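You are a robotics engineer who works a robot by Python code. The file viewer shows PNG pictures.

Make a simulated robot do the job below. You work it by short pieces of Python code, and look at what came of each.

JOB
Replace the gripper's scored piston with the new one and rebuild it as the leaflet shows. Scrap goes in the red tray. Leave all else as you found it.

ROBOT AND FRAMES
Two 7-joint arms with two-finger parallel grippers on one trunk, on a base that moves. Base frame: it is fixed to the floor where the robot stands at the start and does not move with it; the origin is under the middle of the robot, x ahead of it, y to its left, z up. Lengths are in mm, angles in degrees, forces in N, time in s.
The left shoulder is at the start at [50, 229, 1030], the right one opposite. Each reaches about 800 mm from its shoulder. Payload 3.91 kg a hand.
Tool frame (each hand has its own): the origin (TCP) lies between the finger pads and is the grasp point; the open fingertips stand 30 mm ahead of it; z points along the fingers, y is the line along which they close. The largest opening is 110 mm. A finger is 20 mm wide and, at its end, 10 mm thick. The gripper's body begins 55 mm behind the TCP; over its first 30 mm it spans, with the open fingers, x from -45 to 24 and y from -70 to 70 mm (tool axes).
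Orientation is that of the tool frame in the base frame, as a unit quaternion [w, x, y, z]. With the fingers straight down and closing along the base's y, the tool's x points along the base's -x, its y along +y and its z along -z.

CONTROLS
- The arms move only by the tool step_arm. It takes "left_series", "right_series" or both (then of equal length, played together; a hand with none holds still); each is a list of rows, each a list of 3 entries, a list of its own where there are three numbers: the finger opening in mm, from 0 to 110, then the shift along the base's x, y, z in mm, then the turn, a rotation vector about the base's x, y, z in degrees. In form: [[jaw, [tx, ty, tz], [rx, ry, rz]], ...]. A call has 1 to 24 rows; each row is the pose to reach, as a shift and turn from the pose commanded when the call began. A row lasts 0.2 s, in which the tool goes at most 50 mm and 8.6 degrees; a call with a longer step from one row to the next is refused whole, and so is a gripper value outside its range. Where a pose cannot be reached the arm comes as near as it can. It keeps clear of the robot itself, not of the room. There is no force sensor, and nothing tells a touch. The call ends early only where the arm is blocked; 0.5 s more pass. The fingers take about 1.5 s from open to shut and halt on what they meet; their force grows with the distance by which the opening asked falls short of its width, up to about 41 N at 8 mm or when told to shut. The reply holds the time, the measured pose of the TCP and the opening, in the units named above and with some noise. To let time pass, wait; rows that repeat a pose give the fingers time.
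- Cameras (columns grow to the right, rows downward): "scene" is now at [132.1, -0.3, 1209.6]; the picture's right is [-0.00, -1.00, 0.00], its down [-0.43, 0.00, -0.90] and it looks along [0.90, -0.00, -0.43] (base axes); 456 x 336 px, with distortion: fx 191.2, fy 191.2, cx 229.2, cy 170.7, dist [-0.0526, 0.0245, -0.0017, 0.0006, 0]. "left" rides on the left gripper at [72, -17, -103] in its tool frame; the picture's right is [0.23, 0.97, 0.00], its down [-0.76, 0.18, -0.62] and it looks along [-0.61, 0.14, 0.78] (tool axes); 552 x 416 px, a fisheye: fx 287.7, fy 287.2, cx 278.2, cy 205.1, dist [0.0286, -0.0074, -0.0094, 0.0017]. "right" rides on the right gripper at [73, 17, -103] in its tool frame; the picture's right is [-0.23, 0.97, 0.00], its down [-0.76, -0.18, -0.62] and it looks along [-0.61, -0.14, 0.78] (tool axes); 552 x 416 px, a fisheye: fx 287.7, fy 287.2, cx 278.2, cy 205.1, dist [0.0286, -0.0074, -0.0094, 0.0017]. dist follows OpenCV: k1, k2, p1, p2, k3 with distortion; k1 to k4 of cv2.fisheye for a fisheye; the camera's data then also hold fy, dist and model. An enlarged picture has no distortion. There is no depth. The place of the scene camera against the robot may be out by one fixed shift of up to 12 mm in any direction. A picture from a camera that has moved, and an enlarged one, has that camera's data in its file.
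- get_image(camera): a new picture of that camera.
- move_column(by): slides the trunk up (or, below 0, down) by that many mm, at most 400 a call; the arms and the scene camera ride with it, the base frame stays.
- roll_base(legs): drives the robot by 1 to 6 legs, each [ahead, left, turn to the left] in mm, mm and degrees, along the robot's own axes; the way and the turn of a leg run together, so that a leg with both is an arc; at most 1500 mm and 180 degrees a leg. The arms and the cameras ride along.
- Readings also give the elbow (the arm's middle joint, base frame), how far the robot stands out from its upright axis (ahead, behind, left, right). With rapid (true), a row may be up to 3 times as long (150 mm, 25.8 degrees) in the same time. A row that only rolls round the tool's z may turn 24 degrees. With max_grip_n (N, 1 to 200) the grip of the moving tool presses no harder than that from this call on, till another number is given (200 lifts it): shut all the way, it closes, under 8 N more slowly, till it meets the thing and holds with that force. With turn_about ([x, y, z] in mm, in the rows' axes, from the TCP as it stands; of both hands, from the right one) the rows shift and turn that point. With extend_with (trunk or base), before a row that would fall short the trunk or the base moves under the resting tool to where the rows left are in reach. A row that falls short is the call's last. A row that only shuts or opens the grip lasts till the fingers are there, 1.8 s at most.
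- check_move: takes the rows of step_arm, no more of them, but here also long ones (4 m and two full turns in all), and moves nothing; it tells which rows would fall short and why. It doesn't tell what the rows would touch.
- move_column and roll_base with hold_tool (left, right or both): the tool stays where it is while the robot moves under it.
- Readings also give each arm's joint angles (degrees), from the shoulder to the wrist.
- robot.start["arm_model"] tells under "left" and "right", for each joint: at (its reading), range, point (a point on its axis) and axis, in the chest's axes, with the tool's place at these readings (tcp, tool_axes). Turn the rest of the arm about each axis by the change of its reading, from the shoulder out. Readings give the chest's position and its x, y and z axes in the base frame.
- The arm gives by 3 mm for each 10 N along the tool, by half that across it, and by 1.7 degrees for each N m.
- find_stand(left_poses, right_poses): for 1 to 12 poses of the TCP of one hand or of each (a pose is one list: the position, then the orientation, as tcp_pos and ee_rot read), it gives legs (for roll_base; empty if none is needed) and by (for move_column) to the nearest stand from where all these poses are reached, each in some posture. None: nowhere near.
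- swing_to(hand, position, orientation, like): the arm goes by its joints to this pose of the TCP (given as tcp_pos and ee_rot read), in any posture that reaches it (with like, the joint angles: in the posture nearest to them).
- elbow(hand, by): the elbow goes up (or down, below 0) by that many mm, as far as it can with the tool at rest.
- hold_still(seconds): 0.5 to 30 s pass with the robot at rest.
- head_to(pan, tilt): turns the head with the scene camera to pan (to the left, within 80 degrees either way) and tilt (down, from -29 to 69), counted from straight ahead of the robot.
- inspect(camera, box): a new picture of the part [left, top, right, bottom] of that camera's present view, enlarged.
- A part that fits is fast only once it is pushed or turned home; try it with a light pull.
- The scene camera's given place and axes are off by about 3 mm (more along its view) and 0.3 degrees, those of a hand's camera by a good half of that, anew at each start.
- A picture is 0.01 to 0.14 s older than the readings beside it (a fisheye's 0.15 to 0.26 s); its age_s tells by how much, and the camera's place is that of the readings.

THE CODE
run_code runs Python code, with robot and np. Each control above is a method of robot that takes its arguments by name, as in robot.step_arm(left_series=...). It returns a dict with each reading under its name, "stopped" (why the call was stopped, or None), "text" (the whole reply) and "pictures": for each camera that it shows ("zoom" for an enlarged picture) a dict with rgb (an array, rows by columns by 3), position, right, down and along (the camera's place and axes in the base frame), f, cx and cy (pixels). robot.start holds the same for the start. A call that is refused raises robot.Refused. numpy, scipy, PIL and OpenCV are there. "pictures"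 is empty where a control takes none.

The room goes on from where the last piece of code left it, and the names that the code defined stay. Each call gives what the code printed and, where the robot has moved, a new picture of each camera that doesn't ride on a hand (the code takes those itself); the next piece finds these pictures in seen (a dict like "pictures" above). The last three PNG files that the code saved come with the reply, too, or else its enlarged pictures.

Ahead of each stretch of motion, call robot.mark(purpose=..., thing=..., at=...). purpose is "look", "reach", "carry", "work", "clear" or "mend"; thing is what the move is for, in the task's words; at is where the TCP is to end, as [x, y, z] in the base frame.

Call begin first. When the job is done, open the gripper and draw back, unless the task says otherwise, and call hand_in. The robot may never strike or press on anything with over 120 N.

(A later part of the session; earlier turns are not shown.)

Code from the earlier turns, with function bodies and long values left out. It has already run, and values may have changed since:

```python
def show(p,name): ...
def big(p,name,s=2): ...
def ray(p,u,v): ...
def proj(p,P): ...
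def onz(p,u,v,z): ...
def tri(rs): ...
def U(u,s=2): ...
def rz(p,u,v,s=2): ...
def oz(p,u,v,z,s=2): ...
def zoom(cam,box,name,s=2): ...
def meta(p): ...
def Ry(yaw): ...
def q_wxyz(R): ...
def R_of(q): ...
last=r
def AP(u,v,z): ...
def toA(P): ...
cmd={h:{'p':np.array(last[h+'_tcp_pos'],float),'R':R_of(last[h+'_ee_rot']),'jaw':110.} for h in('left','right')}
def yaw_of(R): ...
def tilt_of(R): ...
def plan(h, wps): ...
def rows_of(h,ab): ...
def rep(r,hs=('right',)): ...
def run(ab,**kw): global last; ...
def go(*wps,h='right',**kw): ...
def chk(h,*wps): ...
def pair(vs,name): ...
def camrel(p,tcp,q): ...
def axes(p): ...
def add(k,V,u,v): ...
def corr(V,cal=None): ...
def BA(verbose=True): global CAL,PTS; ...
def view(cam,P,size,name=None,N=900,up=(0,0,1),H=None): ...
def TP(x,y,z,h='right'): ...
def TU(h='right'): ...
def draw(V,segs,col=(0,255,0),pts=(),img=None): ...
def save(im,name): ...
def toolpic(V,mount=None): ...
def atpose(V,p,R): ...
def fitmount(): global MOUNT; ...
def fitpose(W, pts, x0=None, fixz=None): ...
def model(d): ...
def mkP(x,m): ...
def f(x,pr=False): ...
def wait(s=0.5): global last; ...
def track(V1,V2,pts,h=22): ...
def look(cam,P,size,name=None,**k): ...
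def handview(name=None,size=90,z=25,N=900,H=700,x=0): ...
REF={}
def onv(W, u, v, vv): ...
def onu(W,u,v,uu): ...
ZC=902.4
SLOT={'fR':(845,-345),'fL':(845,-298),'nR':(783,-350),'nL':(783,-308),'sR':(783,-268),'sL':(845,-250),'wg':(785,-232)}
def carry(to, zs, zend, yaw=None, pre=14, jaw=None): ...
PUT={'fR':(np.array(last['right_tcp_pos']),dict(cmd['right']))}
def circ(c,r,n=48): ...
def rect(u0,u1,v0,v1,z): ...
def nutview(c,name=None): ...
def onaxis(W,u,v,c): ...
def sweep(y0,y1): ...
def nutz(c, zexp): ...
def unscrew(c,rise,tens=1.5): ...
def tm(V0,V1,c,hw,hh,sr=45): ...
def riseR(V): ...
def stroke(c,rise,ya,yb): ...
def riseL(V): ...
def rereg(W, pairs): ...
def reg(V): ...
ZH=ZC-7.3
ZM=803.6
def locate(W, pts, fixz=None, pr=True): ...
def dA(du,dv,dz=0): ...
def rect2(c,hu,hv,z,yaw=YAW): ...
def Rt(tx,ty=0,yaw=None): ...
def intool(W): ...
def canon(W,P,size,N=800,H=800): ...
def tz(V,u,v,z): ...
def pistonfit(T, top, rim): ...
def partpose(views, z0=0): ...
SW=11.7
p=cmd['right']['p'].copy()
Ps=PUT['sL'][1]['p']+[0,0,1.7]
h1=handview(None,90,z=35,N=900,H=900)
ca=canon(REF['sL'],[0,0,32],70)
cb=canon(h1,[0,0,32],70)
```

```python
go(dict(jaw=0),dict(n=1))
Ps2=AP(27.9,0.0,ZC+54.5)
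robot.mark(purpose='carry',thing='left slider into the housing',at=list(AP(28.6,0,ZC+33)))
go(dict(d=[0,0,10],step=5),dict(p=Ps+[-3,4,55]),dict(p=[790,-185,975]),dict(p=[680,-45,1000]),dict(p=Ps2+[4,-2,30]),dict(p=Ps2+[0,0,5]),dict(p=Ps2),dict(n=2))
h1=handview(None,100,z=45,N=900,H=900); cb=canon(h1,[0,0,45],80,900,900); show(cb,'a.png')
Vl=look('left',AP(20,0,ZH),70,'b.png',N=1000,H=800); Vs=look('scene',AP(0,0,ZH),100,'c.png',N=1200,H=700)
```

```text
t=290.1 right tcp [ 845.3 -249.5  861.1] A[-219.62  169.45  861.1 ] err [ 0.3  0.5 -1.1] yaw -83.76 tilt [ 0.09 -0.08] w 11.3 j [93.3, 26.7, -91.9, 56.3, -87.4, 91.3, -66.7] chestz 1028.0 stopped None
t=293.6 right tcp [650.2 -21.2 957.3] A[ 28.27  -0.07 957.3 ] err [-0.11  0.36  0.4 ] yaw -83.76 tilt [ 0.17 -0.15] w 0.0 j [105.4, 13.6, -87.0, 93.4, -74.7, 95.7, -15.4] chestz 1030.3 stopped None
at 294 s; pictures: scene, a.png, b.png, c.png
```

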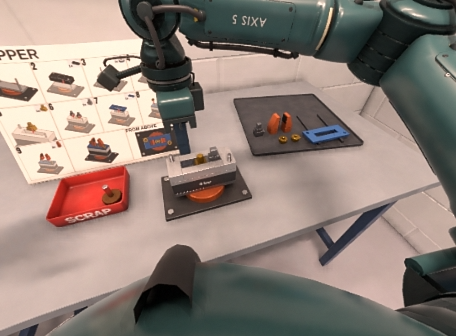

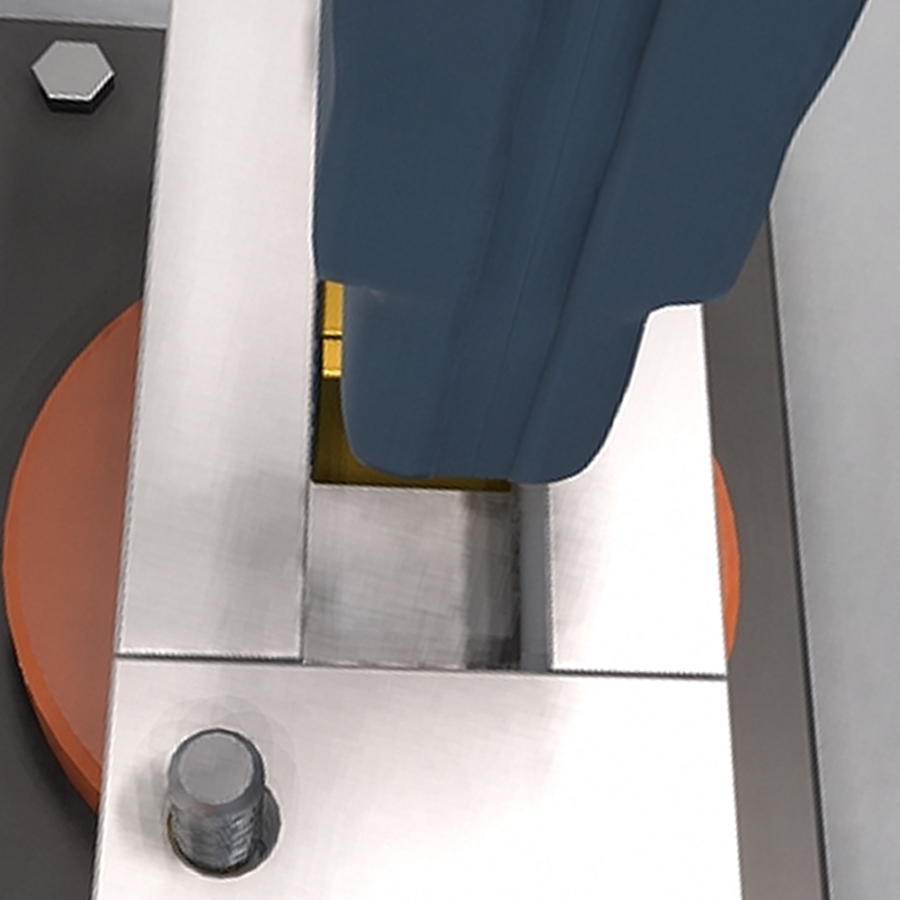

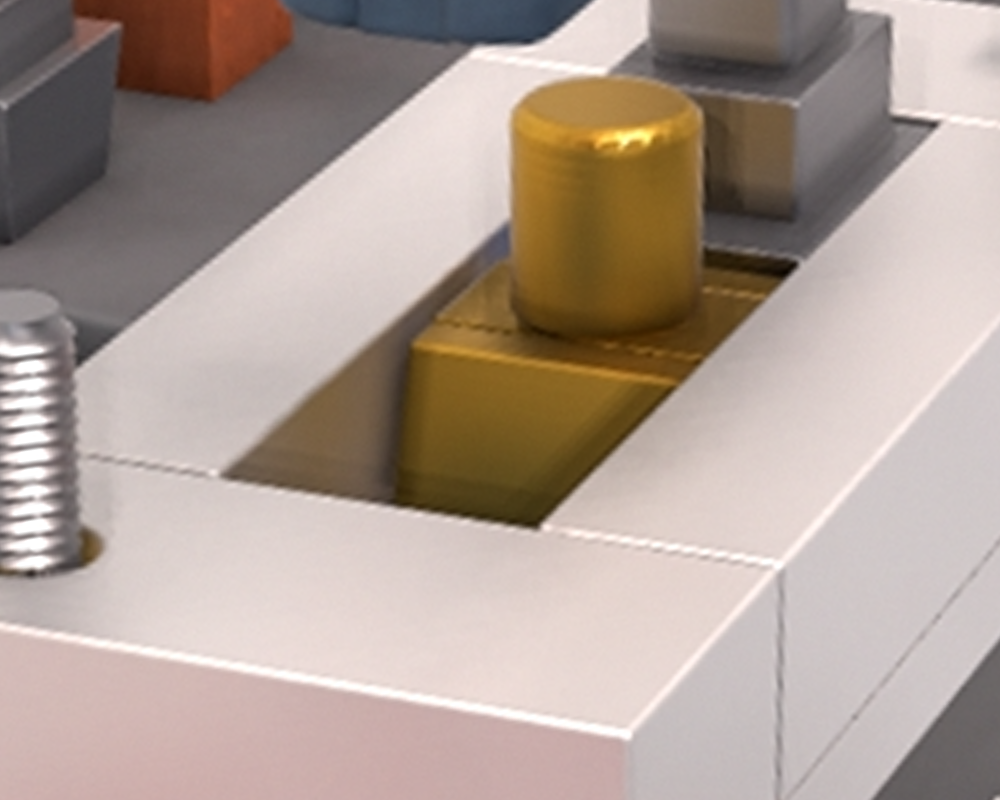

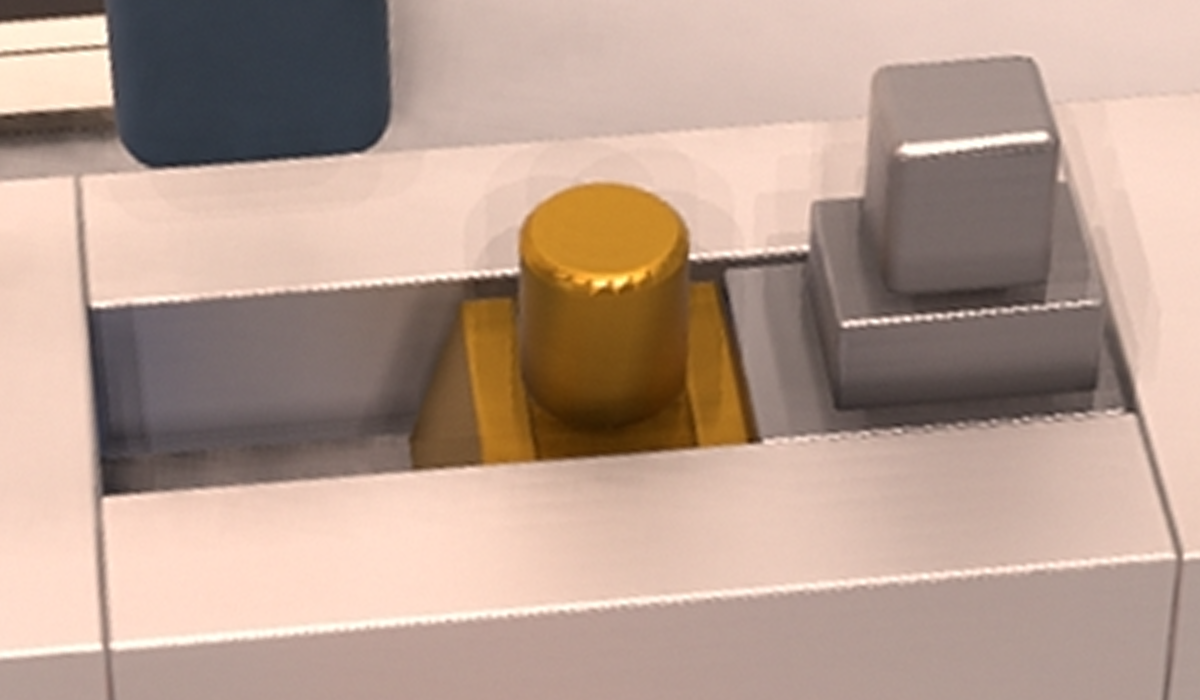

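```python
x,y=SLOT['sL']; Vs=look('scene',[x,y,820],80,'c.png',H=700); Vl=look('left',[x,y,820],90,'b.png',H=700); print(last['text'])
```

```text
time_s: 293.6
left_tcp_pos: [515.2, 226.5, 1013.0]
left_ee_rot: [0.217, 0.538, 0.801, -0.145]
left_width: 109.8
left_joint angles: [98.9, 91.7, -61.7, 135.7, 126.9, -86.1, -15.8]
left_elbow: [295.6, 506.8, 1040.7]
right_tcp_pos: [650.2, -21.2, 957.3]
right_ee_rot: [0.002, 0.668, 0.745, 0.0]
right_width: 0.0
right_joint angles: [105.4, 13.6, -87.0, 93.4, -74.7, 95.7, -15.4]
right_elbow: [584.4, -313.4, 1112.3]
right joints allow a turn about the tool's z of: [230.0, -150.0]
trunk travel left (down, up): [-250.0, 253.0]
robot x, y, heading: [238.4, -29.4, -0.2]
stands out: [469.0, 295.0, 602.0, 336.0]
chest position: [238.1, -30.2, 1030.3]
chest axes: [[1.0, 0.0, 0.0], [0.0, 1.0, 0.0], [0.0, 0.0, 1.0]]
head pan, tilt: [-12.0, 45.9]
at 294 s; pictures: c.png, b.png
```

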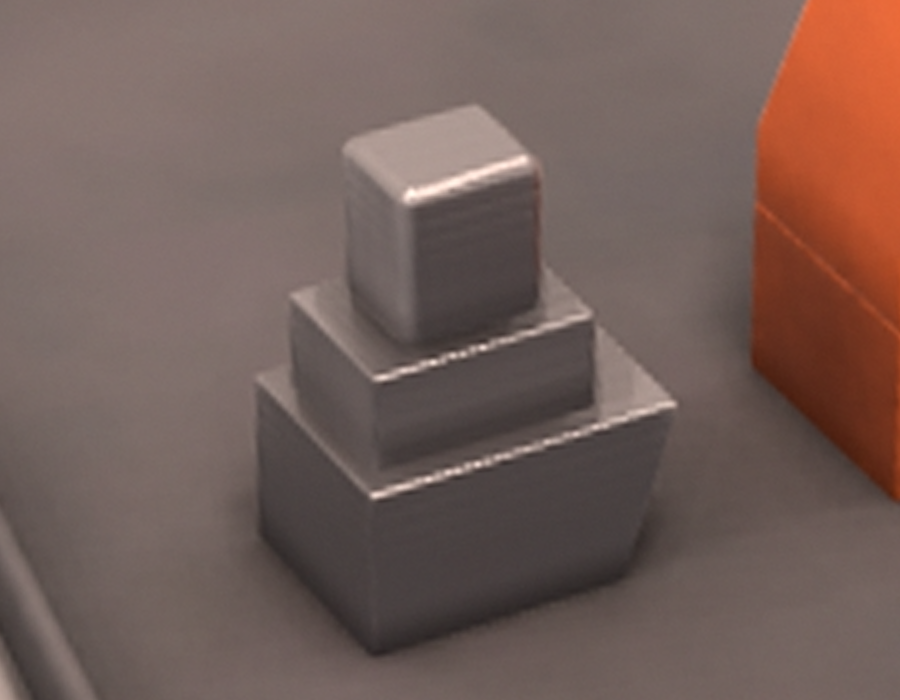

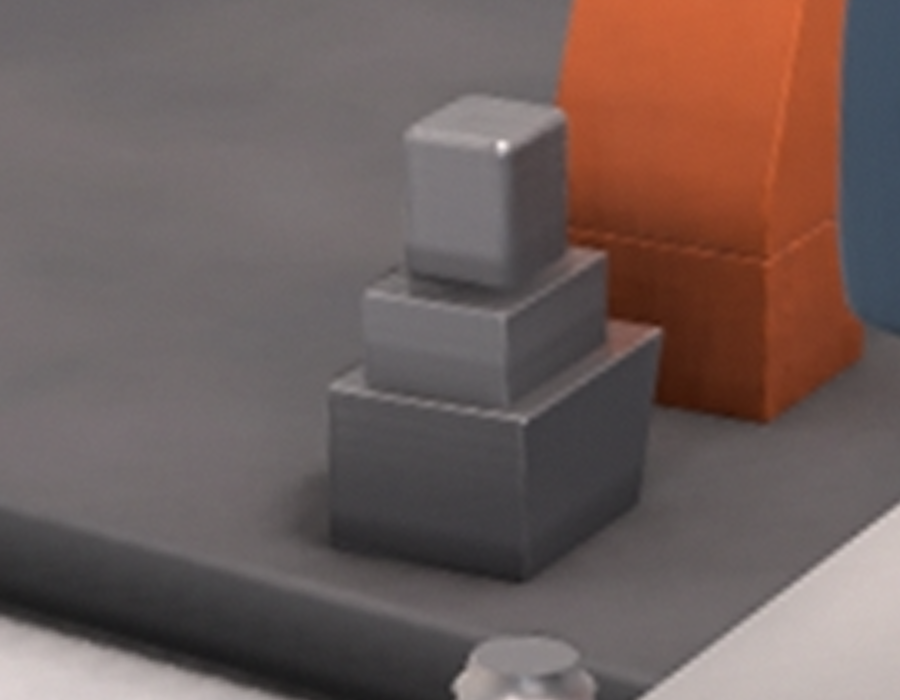

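```python
sh=onz(Vs,377,655,ZM)-onz(Vs,384,607,ZM); sh2=onz(Vs,677,403,ZM+17)-onz(Vs,683,358,ZM+17); print(sh,sh2)
Ps=PUT['sL'][1]['p']+[0,0,2.2]+(sh+sh2)/2
robot.mark(purpose='mend',thing='left slider that slipped from the fingers',at=list(Ps))
go(dict(p=[672,-45,975],jaw=25),dict(p=[800,-205,950]),dict(p=Ps+[-6,6,50]),dict(p=Ps+[0,0,26]),dict(p=Ps+[0,0,6]),dict(p=Ps),dict(n=2))
h1=handview(None,90,z=35,N=900,H=900)
ca=canon(REF['sL'],[0,0,32],70); cb=canon(h1,[0,0,32],70); pair([ca,cb],'a.png'); Vs=look('scene',[x,y,830],80,'c.png',H=700)
```

```text
[-6.52  3.27  0.  ] [-6.4  3.4  0. ]
t=296.5 right tcp [ 838.7 -246.9  864. ] A[-216.33  163.16  864.  ] err [ 0.16 -0.23  1.3 ] yaw -83.76 tilt [ 0.17 -0.15] w 25.0 j [93.4, 27.9, -91.9, 59.5, -87.4, 91.2, -64.8] chestz 1030.3 stopped None
at 296 s; pictures: scene, a.png, c.png
```

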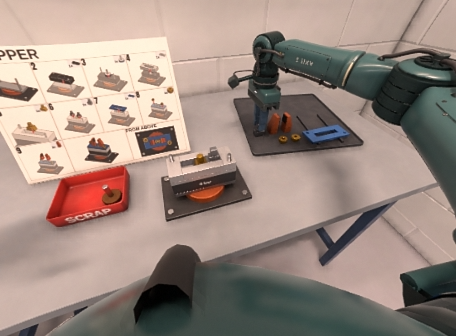

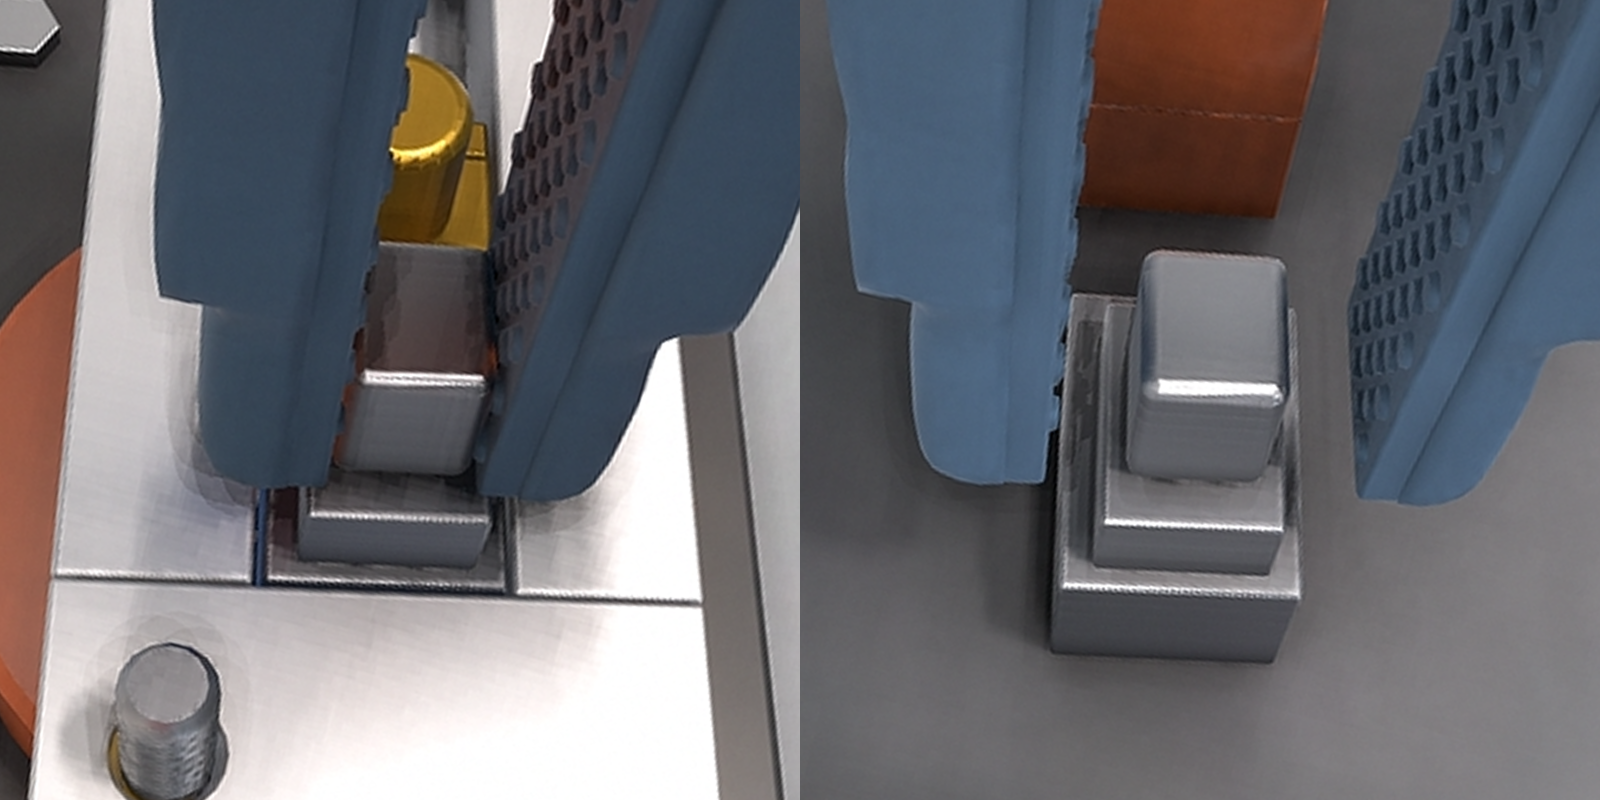

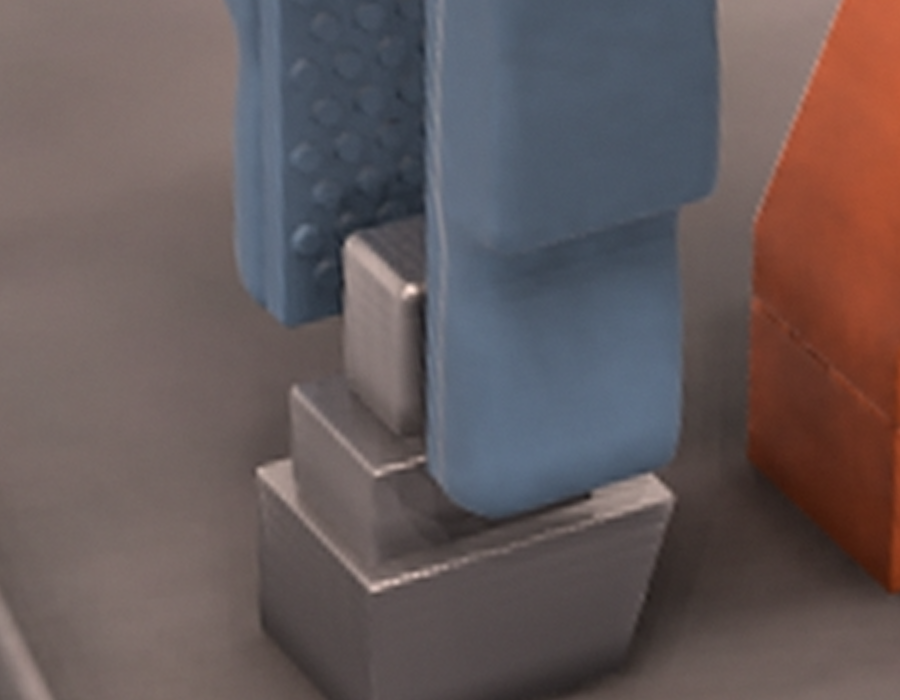

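```python
go(dict(d=dA(0.6,0.5),jaw=18),dict(jaw=0),dict(n=2),max_grip_n=200)
h0=handview(None,90,z=35,N=900,H=900)
go(dict(d=[0,0,14],step=5),dict(n=1))
h1=handview(None,90,z=35,N=900,H=900)
ca=canon(h0,[0,0,32],70); cb=canon(h1,[0,0,32],70); pair([ca,cb],'a.png'); Vs=look('scene',[x,y,830],80,'c.png',H=700)
```

```text
t=297.8 right tcp [ 838.5 -245.7  863.3] A[-215.11  163.09  863.3 ] err [-0.47  0.32  0.6 ] yaw -83.76 tilt [ 0.17 -0.15] w 11.4 j [93.4, 27.8, -91.9, 59.4, -87.4, 91.2, -64.7] chestz 1030.3 stopped None
t=298.7 right tcp [ 839.1 -246.7  876.4] A[-216.17  163.58  876.4 ] err [ 0.13 -0.68 -0.3 ] yaw -83.51 tilt [ 0.09 -0.08] w 11.4 j [94.6, 27.5, -91.5, 58.7, -87.0, 92.6, -65.2] chestz 1030.2 stopped None
at 299 s; pictures: scene, a.png, c.png
```

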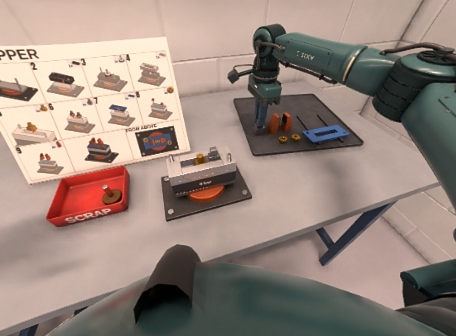

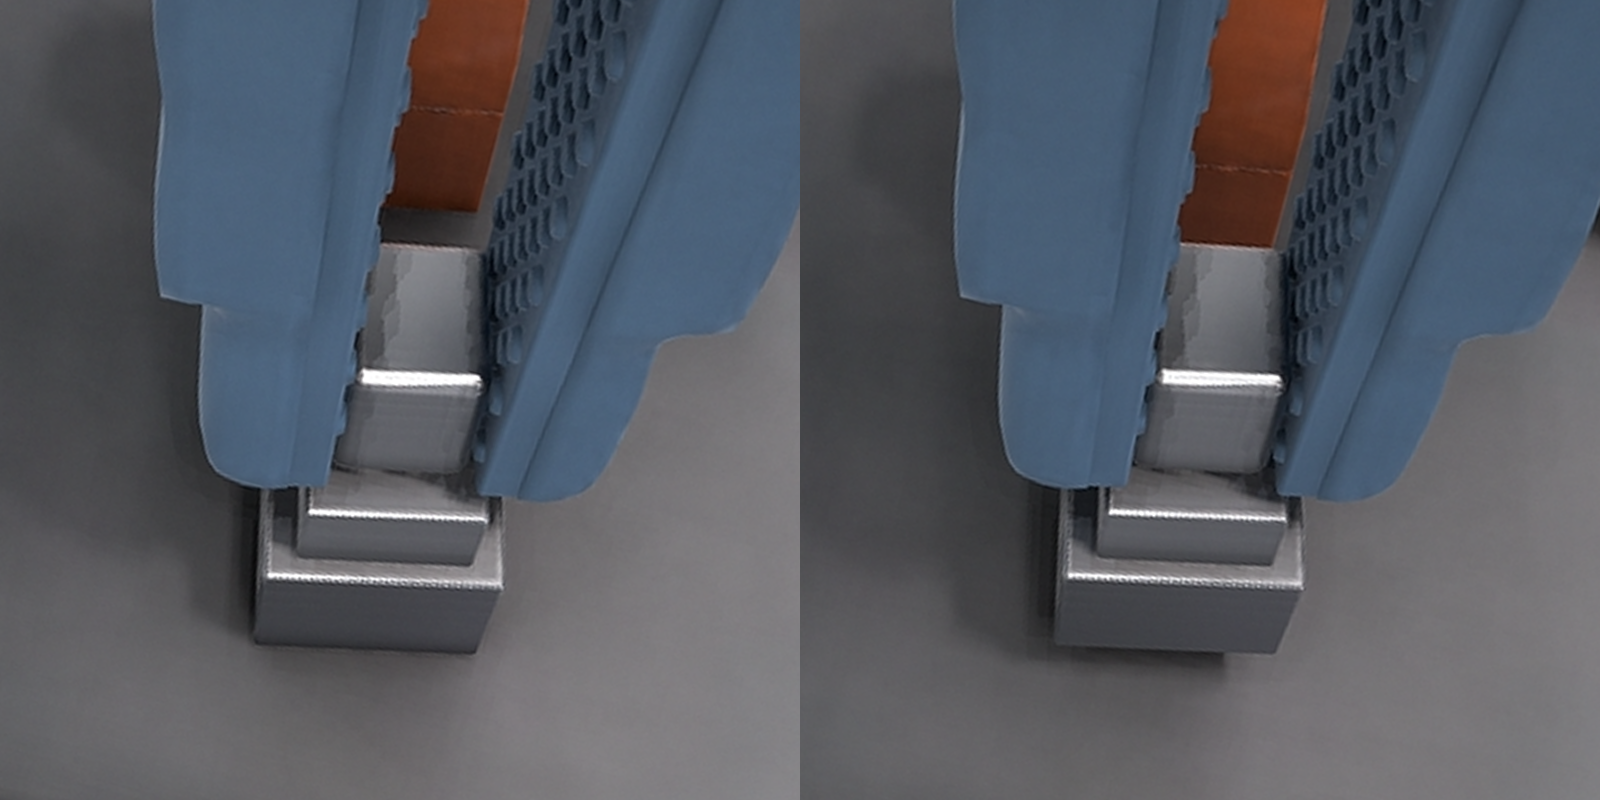

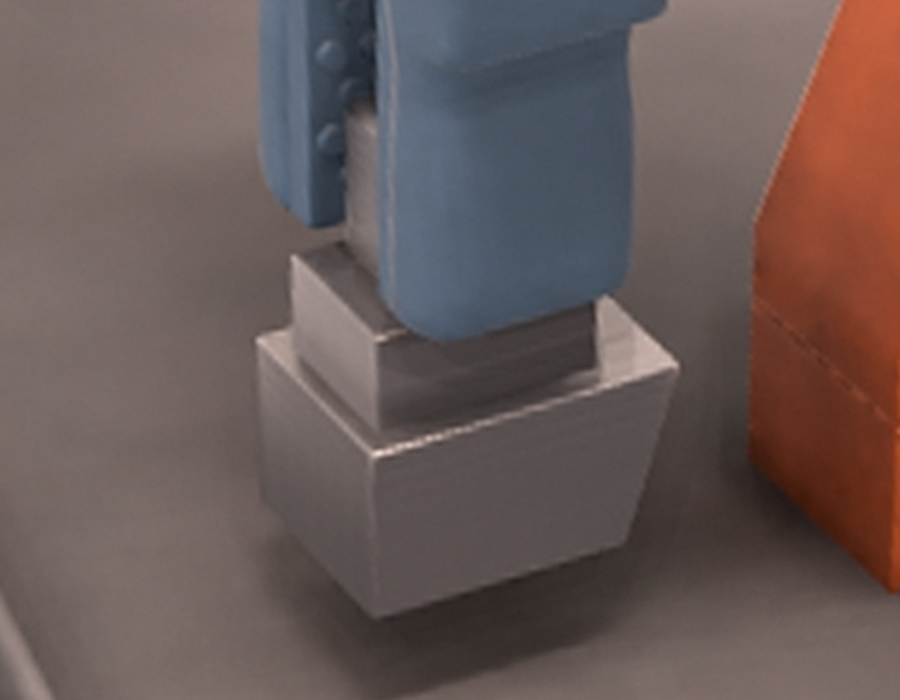

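```python
Ps2=AP(27.9,-0.1,ZC+55)
robot.mark(purpose='carry',thing='left slider into the housing',at=list(AP(28.6,0,ZC+33)))
go(dict(p=Ps+[-3,4,55],step=22),dict(p=[790,-185,975],step=34),dict(p=[680,-45,1000],step=36),dict(p=Ps2+[4,-2,30]),dict(p=Ps2+[0,0,5]),dict(p=Ps2),dict(n=2))
h1=handview(None,100,z=45,N=900,H=900); cb=canon(h1,[0,0,45],80,900,900); show(cb,'a.png')
Vl=look('left',AP(20,0,ZH),70,'b.png',N=1000,H=800); Vs=look('scene',AP(0,0,ZH),100,'c.png',N=1200,H=700)
```

```text
t=301.8 right tcp [650.2 -21.7 957. ] A[ 27.77  -0.13 957.  ] err [-0.01 -0.13 -0.4 ] yaw -83.68 tilt [ 0.01 -0.16] w 11.4 j [105.7, 13.6, -86.8, 93.1, -74.4, 96.0, -15.6] chestz 1027.5 stopped None
at 302 s; pictures: scene, a.png, b.png, c.png
```

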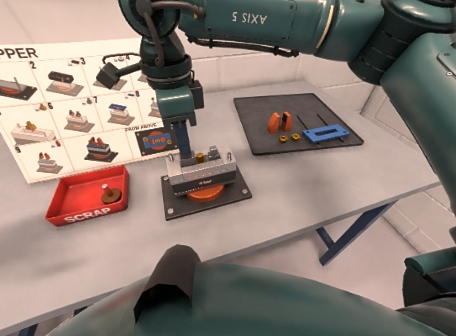

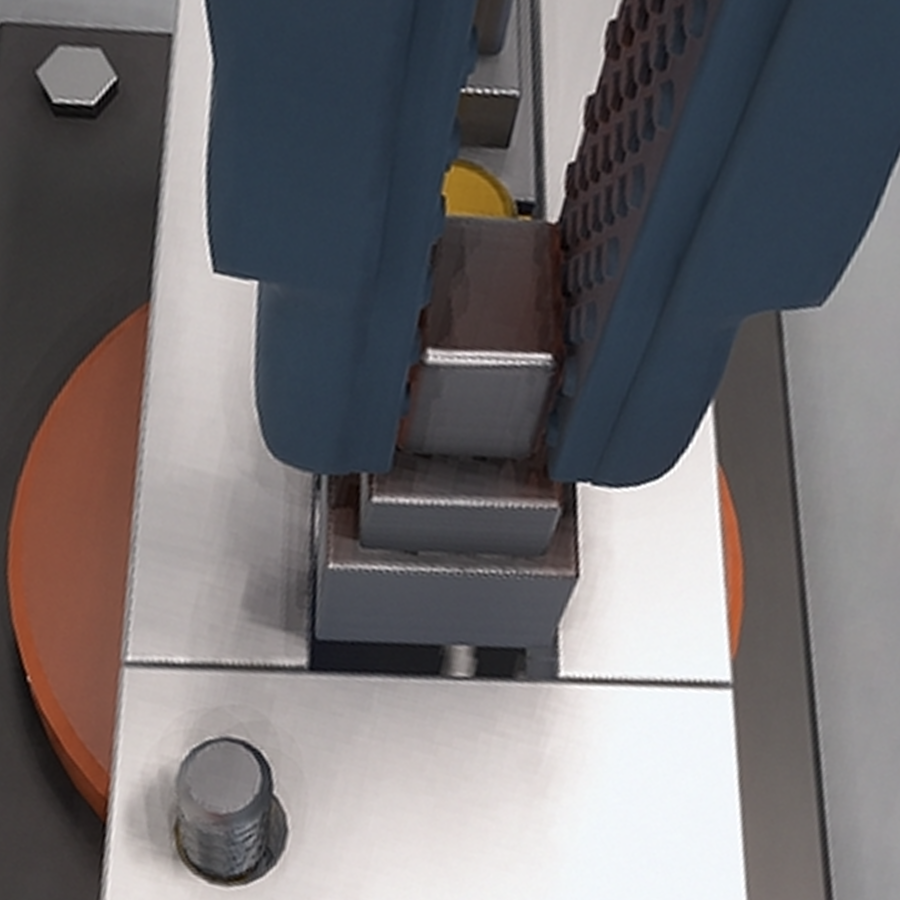

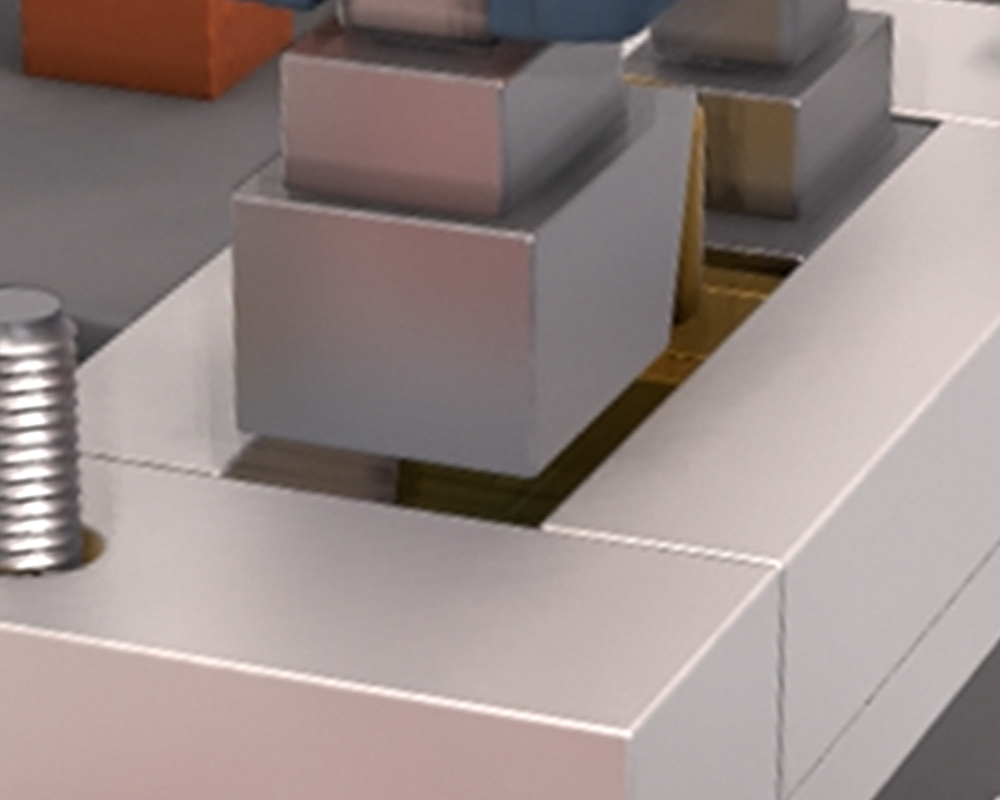

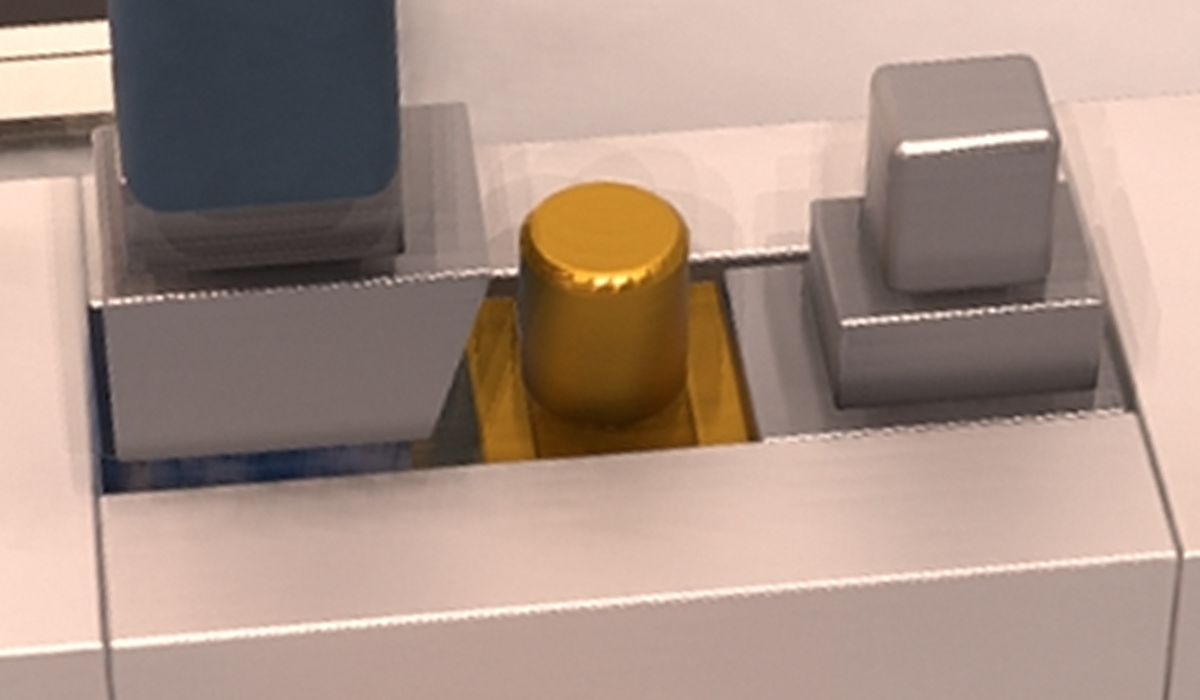

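```python
Wl=rereg(Vl,[(AP(-41.8,-SW,ZH),(941,122)),(AP(41.8,SW,ZH),(219,474)),(AP(41.8,-SW,ZH),(540,527)),(AP(41.8,-28.8,ZH),(779,567))])
Ws=rereg(Vs,[(AP(-41.8,-28.8,ZH),(1179,555)),(AP(41.8,-28.8,ZH),(107,648)),(AP(41.8,SW,ZH),(89,307)),(AP(41.8,-SW,ZH),(101,497)),(AP(-41.8,-SW,ZH),(1138,413))])
d=partpose([(Wl,[((16,-11,-25.9),(669,344)),((41,-11,-25.9),(535,478)),((41,11,-25.9),(238,429)),((41,-11,-8.9),(532,237)),((41,11,-8.9),(233,196)),((10.9,-11,-8.9),(697,88))]),(Ws,[((16,-11,-25.9),(431,438)),((41,-11,-25.9),(117,461)),((10.9,-11,-8.9),(488,271)),((41,-11,-8.9),(103,303)),((10.9,11,-8.9),(466,103))])],20)
a=[onz(cb,*uv,62.3) for uv in((308,668),(557,677))]; b=[onz(cb,*uv,59.3) for uv in((315,640),(553,648))]; print(a,b)
dv=-(d[1]+((b[0][1]+b[1][1])-(a[0][1]+a[1][1]))/2)/2; print(dv)
robot.mark(purpose='work',thing='seat the left slider',at=list(cmd['right']['p']+[0,0,-d[2]]))
zs=cmd['right']['p'][2]-d[2]
go(dict(d=dA(np.clip(-0.5-d[0],-1,1),np.clip(dv,-1,1),-0.7)),dict(d=[0,0,-8],step=2),dict(n=2))
Vl=look('left',AP(20,0,ZH),70,'b.png',N=1000,H=800)
```

```text
du,dv,dz,dyaw [-0.42 -0.08 21.58 -0.16] res [ 0.1  0.1  0.  -0.1 -0.3 -0.1  0.3  0.1 -0.2 -0.2  0.2  0.3 -0.2 -0.
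  0.2 -0.   0.   0.3  0.2 -0.1 -0.2 -0.3]
[array([14.81, 11.34, 62.3 ]), array([ 14.79, -12.11,  62.3 ])] [array([13.13, 10.88, 59.3 ]), array([ 13.02, -11.29,  59.3 ])]
-0.04856692329613229
t=303.3 right tcp [650.9 -22.2 948.8] A[ 27.2    0.52 948.8 ] err [ 0.73 -0.54  0.1 ] yaw -83.68 tilt [ 0.01 -0.16] w 11.4 j [104.9, 13.7, -87.4, 93.7, -75.2, 95.1, -15.4] chestz 1027.5 stopped None
at 303 s; pictures: scene, b.png
```

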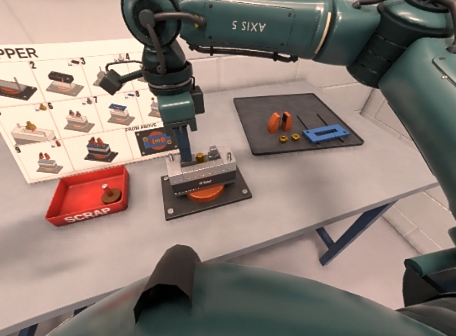

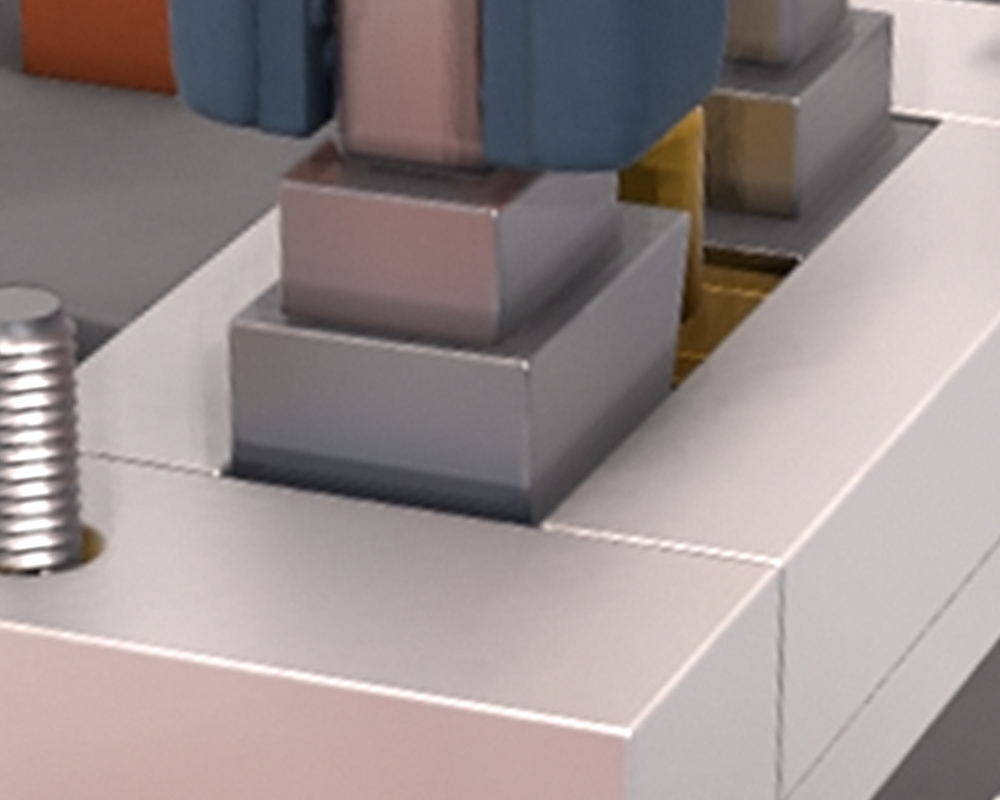

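```python
p=cmd['right']['p']+dA(0.5,-0.1)
go(dict(p=[p[0],p[1],zs+5],step=4),dict(p=[p[0],p[1],zs-4],step=2.2),dict(n=2))
h1=handview(None,90,z=25,N=900,H=900)
ca=canon(REF['sL'],[0,0,32],80); cb=canon(h1,[0,0,32],80); pair([ca,cb],'a.png')
Vl=look('left',AP(20,0,ZH+5),70,'b.png',N=1000,H=800)
```

```text
t=305.2 right tcp [648.8 -20.3 937.5] A[ 29.32  -1.37 937.5 ] err [-1.22  0.87  5.68] yaw -83.68 tilt [0.16 0.01] w 11.4 j [103.8, 13.8, -88.1, 94.6, -76.4, 94.1, -14.9] chestz 1027.6 stopped None
at 305 s; pictures: scene, a.png, b.png
```

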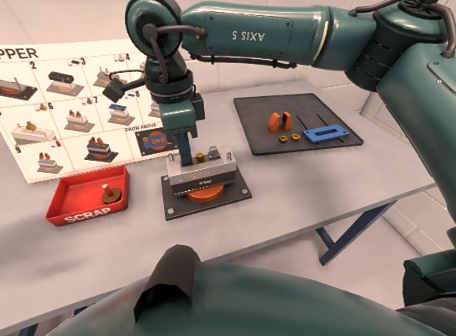

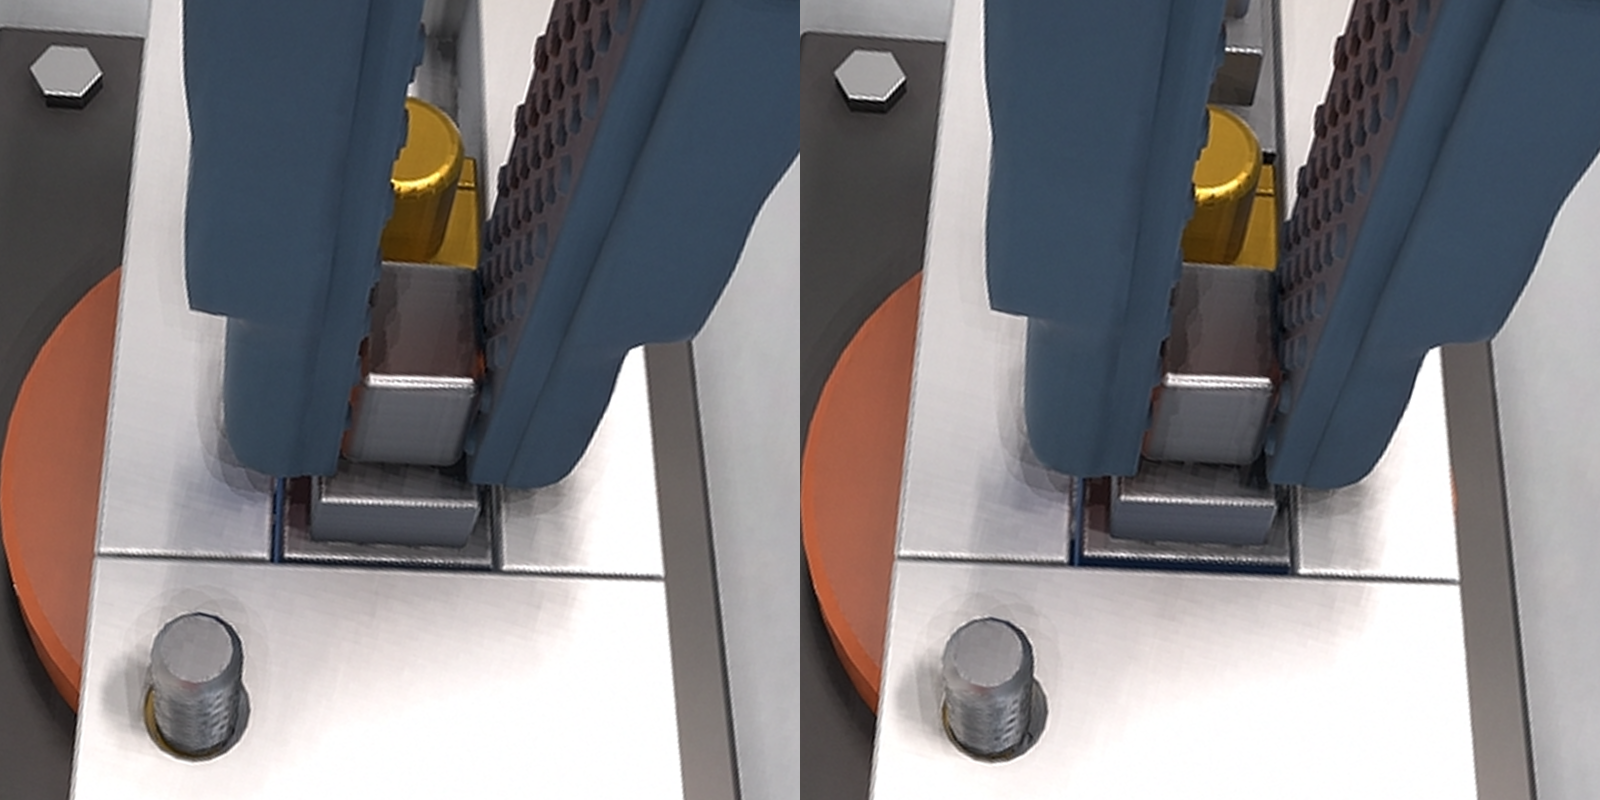

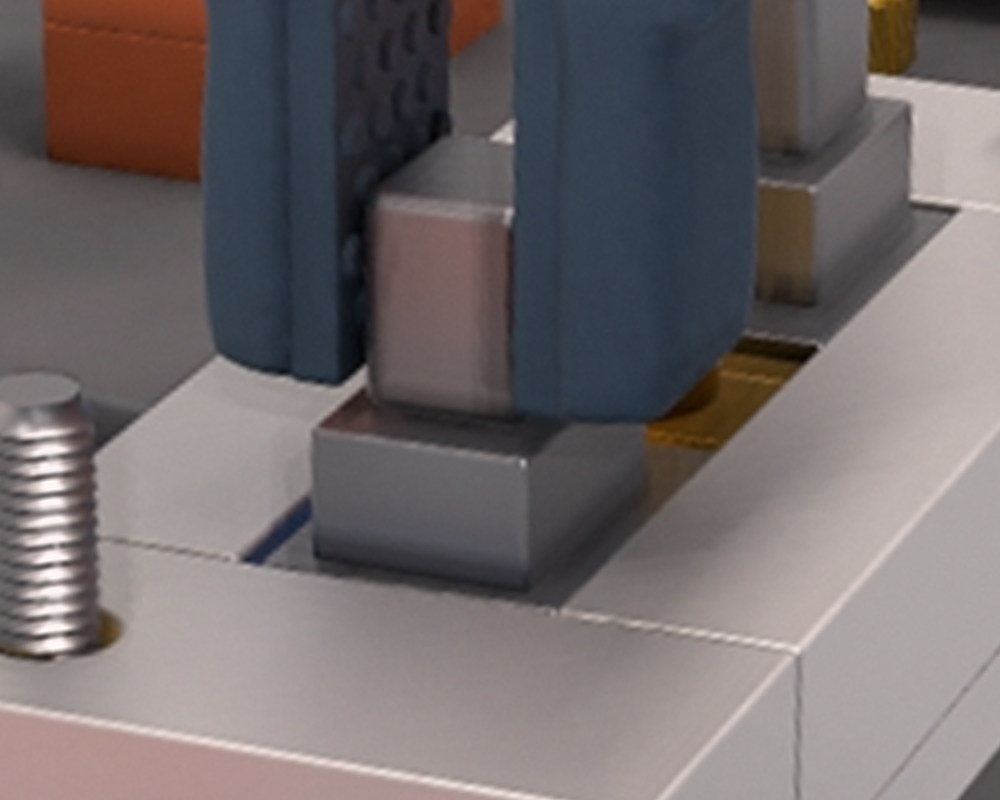

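```python
p=cmd['right']['p'].copy()
go(dict(d=dA(0.2,0.1,4.6),n=2),dict(n=1))
robot.mark(purpose='clear',thing='left slider',at=[p[0],p[1],960])
go(dict(jaw=24),dict(n=1),dict(d=[0,0,26]))
Pc=PUT['cv'][1]['p']+[0,0,1.8]
robot.mark(purpose='reach',thing='blue cover plate',at=list(Pc))
go(dict(p=[662,-55,975],jaw=50),dict(p=[735,-300,955],jaw=69,step=46),dict(p=Pc+[-6,22,62]),dict(p=Pc+[0,0,28]),dict(p=Pc+[0,0,6]),dict(p=Pc),dict(n=2))
h1=handview(None,130,z=25,N=1000,H=900)
ca=canon(REF['cv'],[0,0,27],115,800,800); cb=canon(h1,[0,0,27],115,800,800); pair([ca,cb],'a.png')
Vs=look('scene',Pc-[20,0,30],70,'c.png',H=700); Cs=look('scene',AP(0,0,ZC-5),160,'b.png',N=1300,H=700)
```

```text
t=305.9 right tcp [648.9 -20.2 937.6] A[ 29.4   -1.26 937.6 ] err [-1.2   0.76  1.18] yaw -83.68 tilt [ 0.01 -0.16] w 11.4 j [103.9, 13.8, -88.0, 94.5, -76.3, 94.1, -14.9] chestz 1027.4 stopped None
t=307.2 right tcp [650.6 -21.3 962.7] A[ 28.13   0.32 962.7 ] err [ 0.5  -0.34  0.28] yaw -83.68 tilt [ 0.09 -0.08] w 24.2 j [106.1, 13.4, -86.2, 92.7, -74.1, 96.6, -15.6] chestz 1026.0 stopped None
t=310.9 right tcp [ 780.8 -457.3  842.8] A[-419.31   83.06  842.8 ] err [-2.2  0.7 -0.4] yaw -83.68 tilt [-0.07 -0.25] w 68.8 j [91.2, 54.8, -91.4, 66.9, -89.4, 89.9, -84.2] chestz 1029.3 stopped None
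at 311 s; pictures: scene, a.png, c.png, b.png
```

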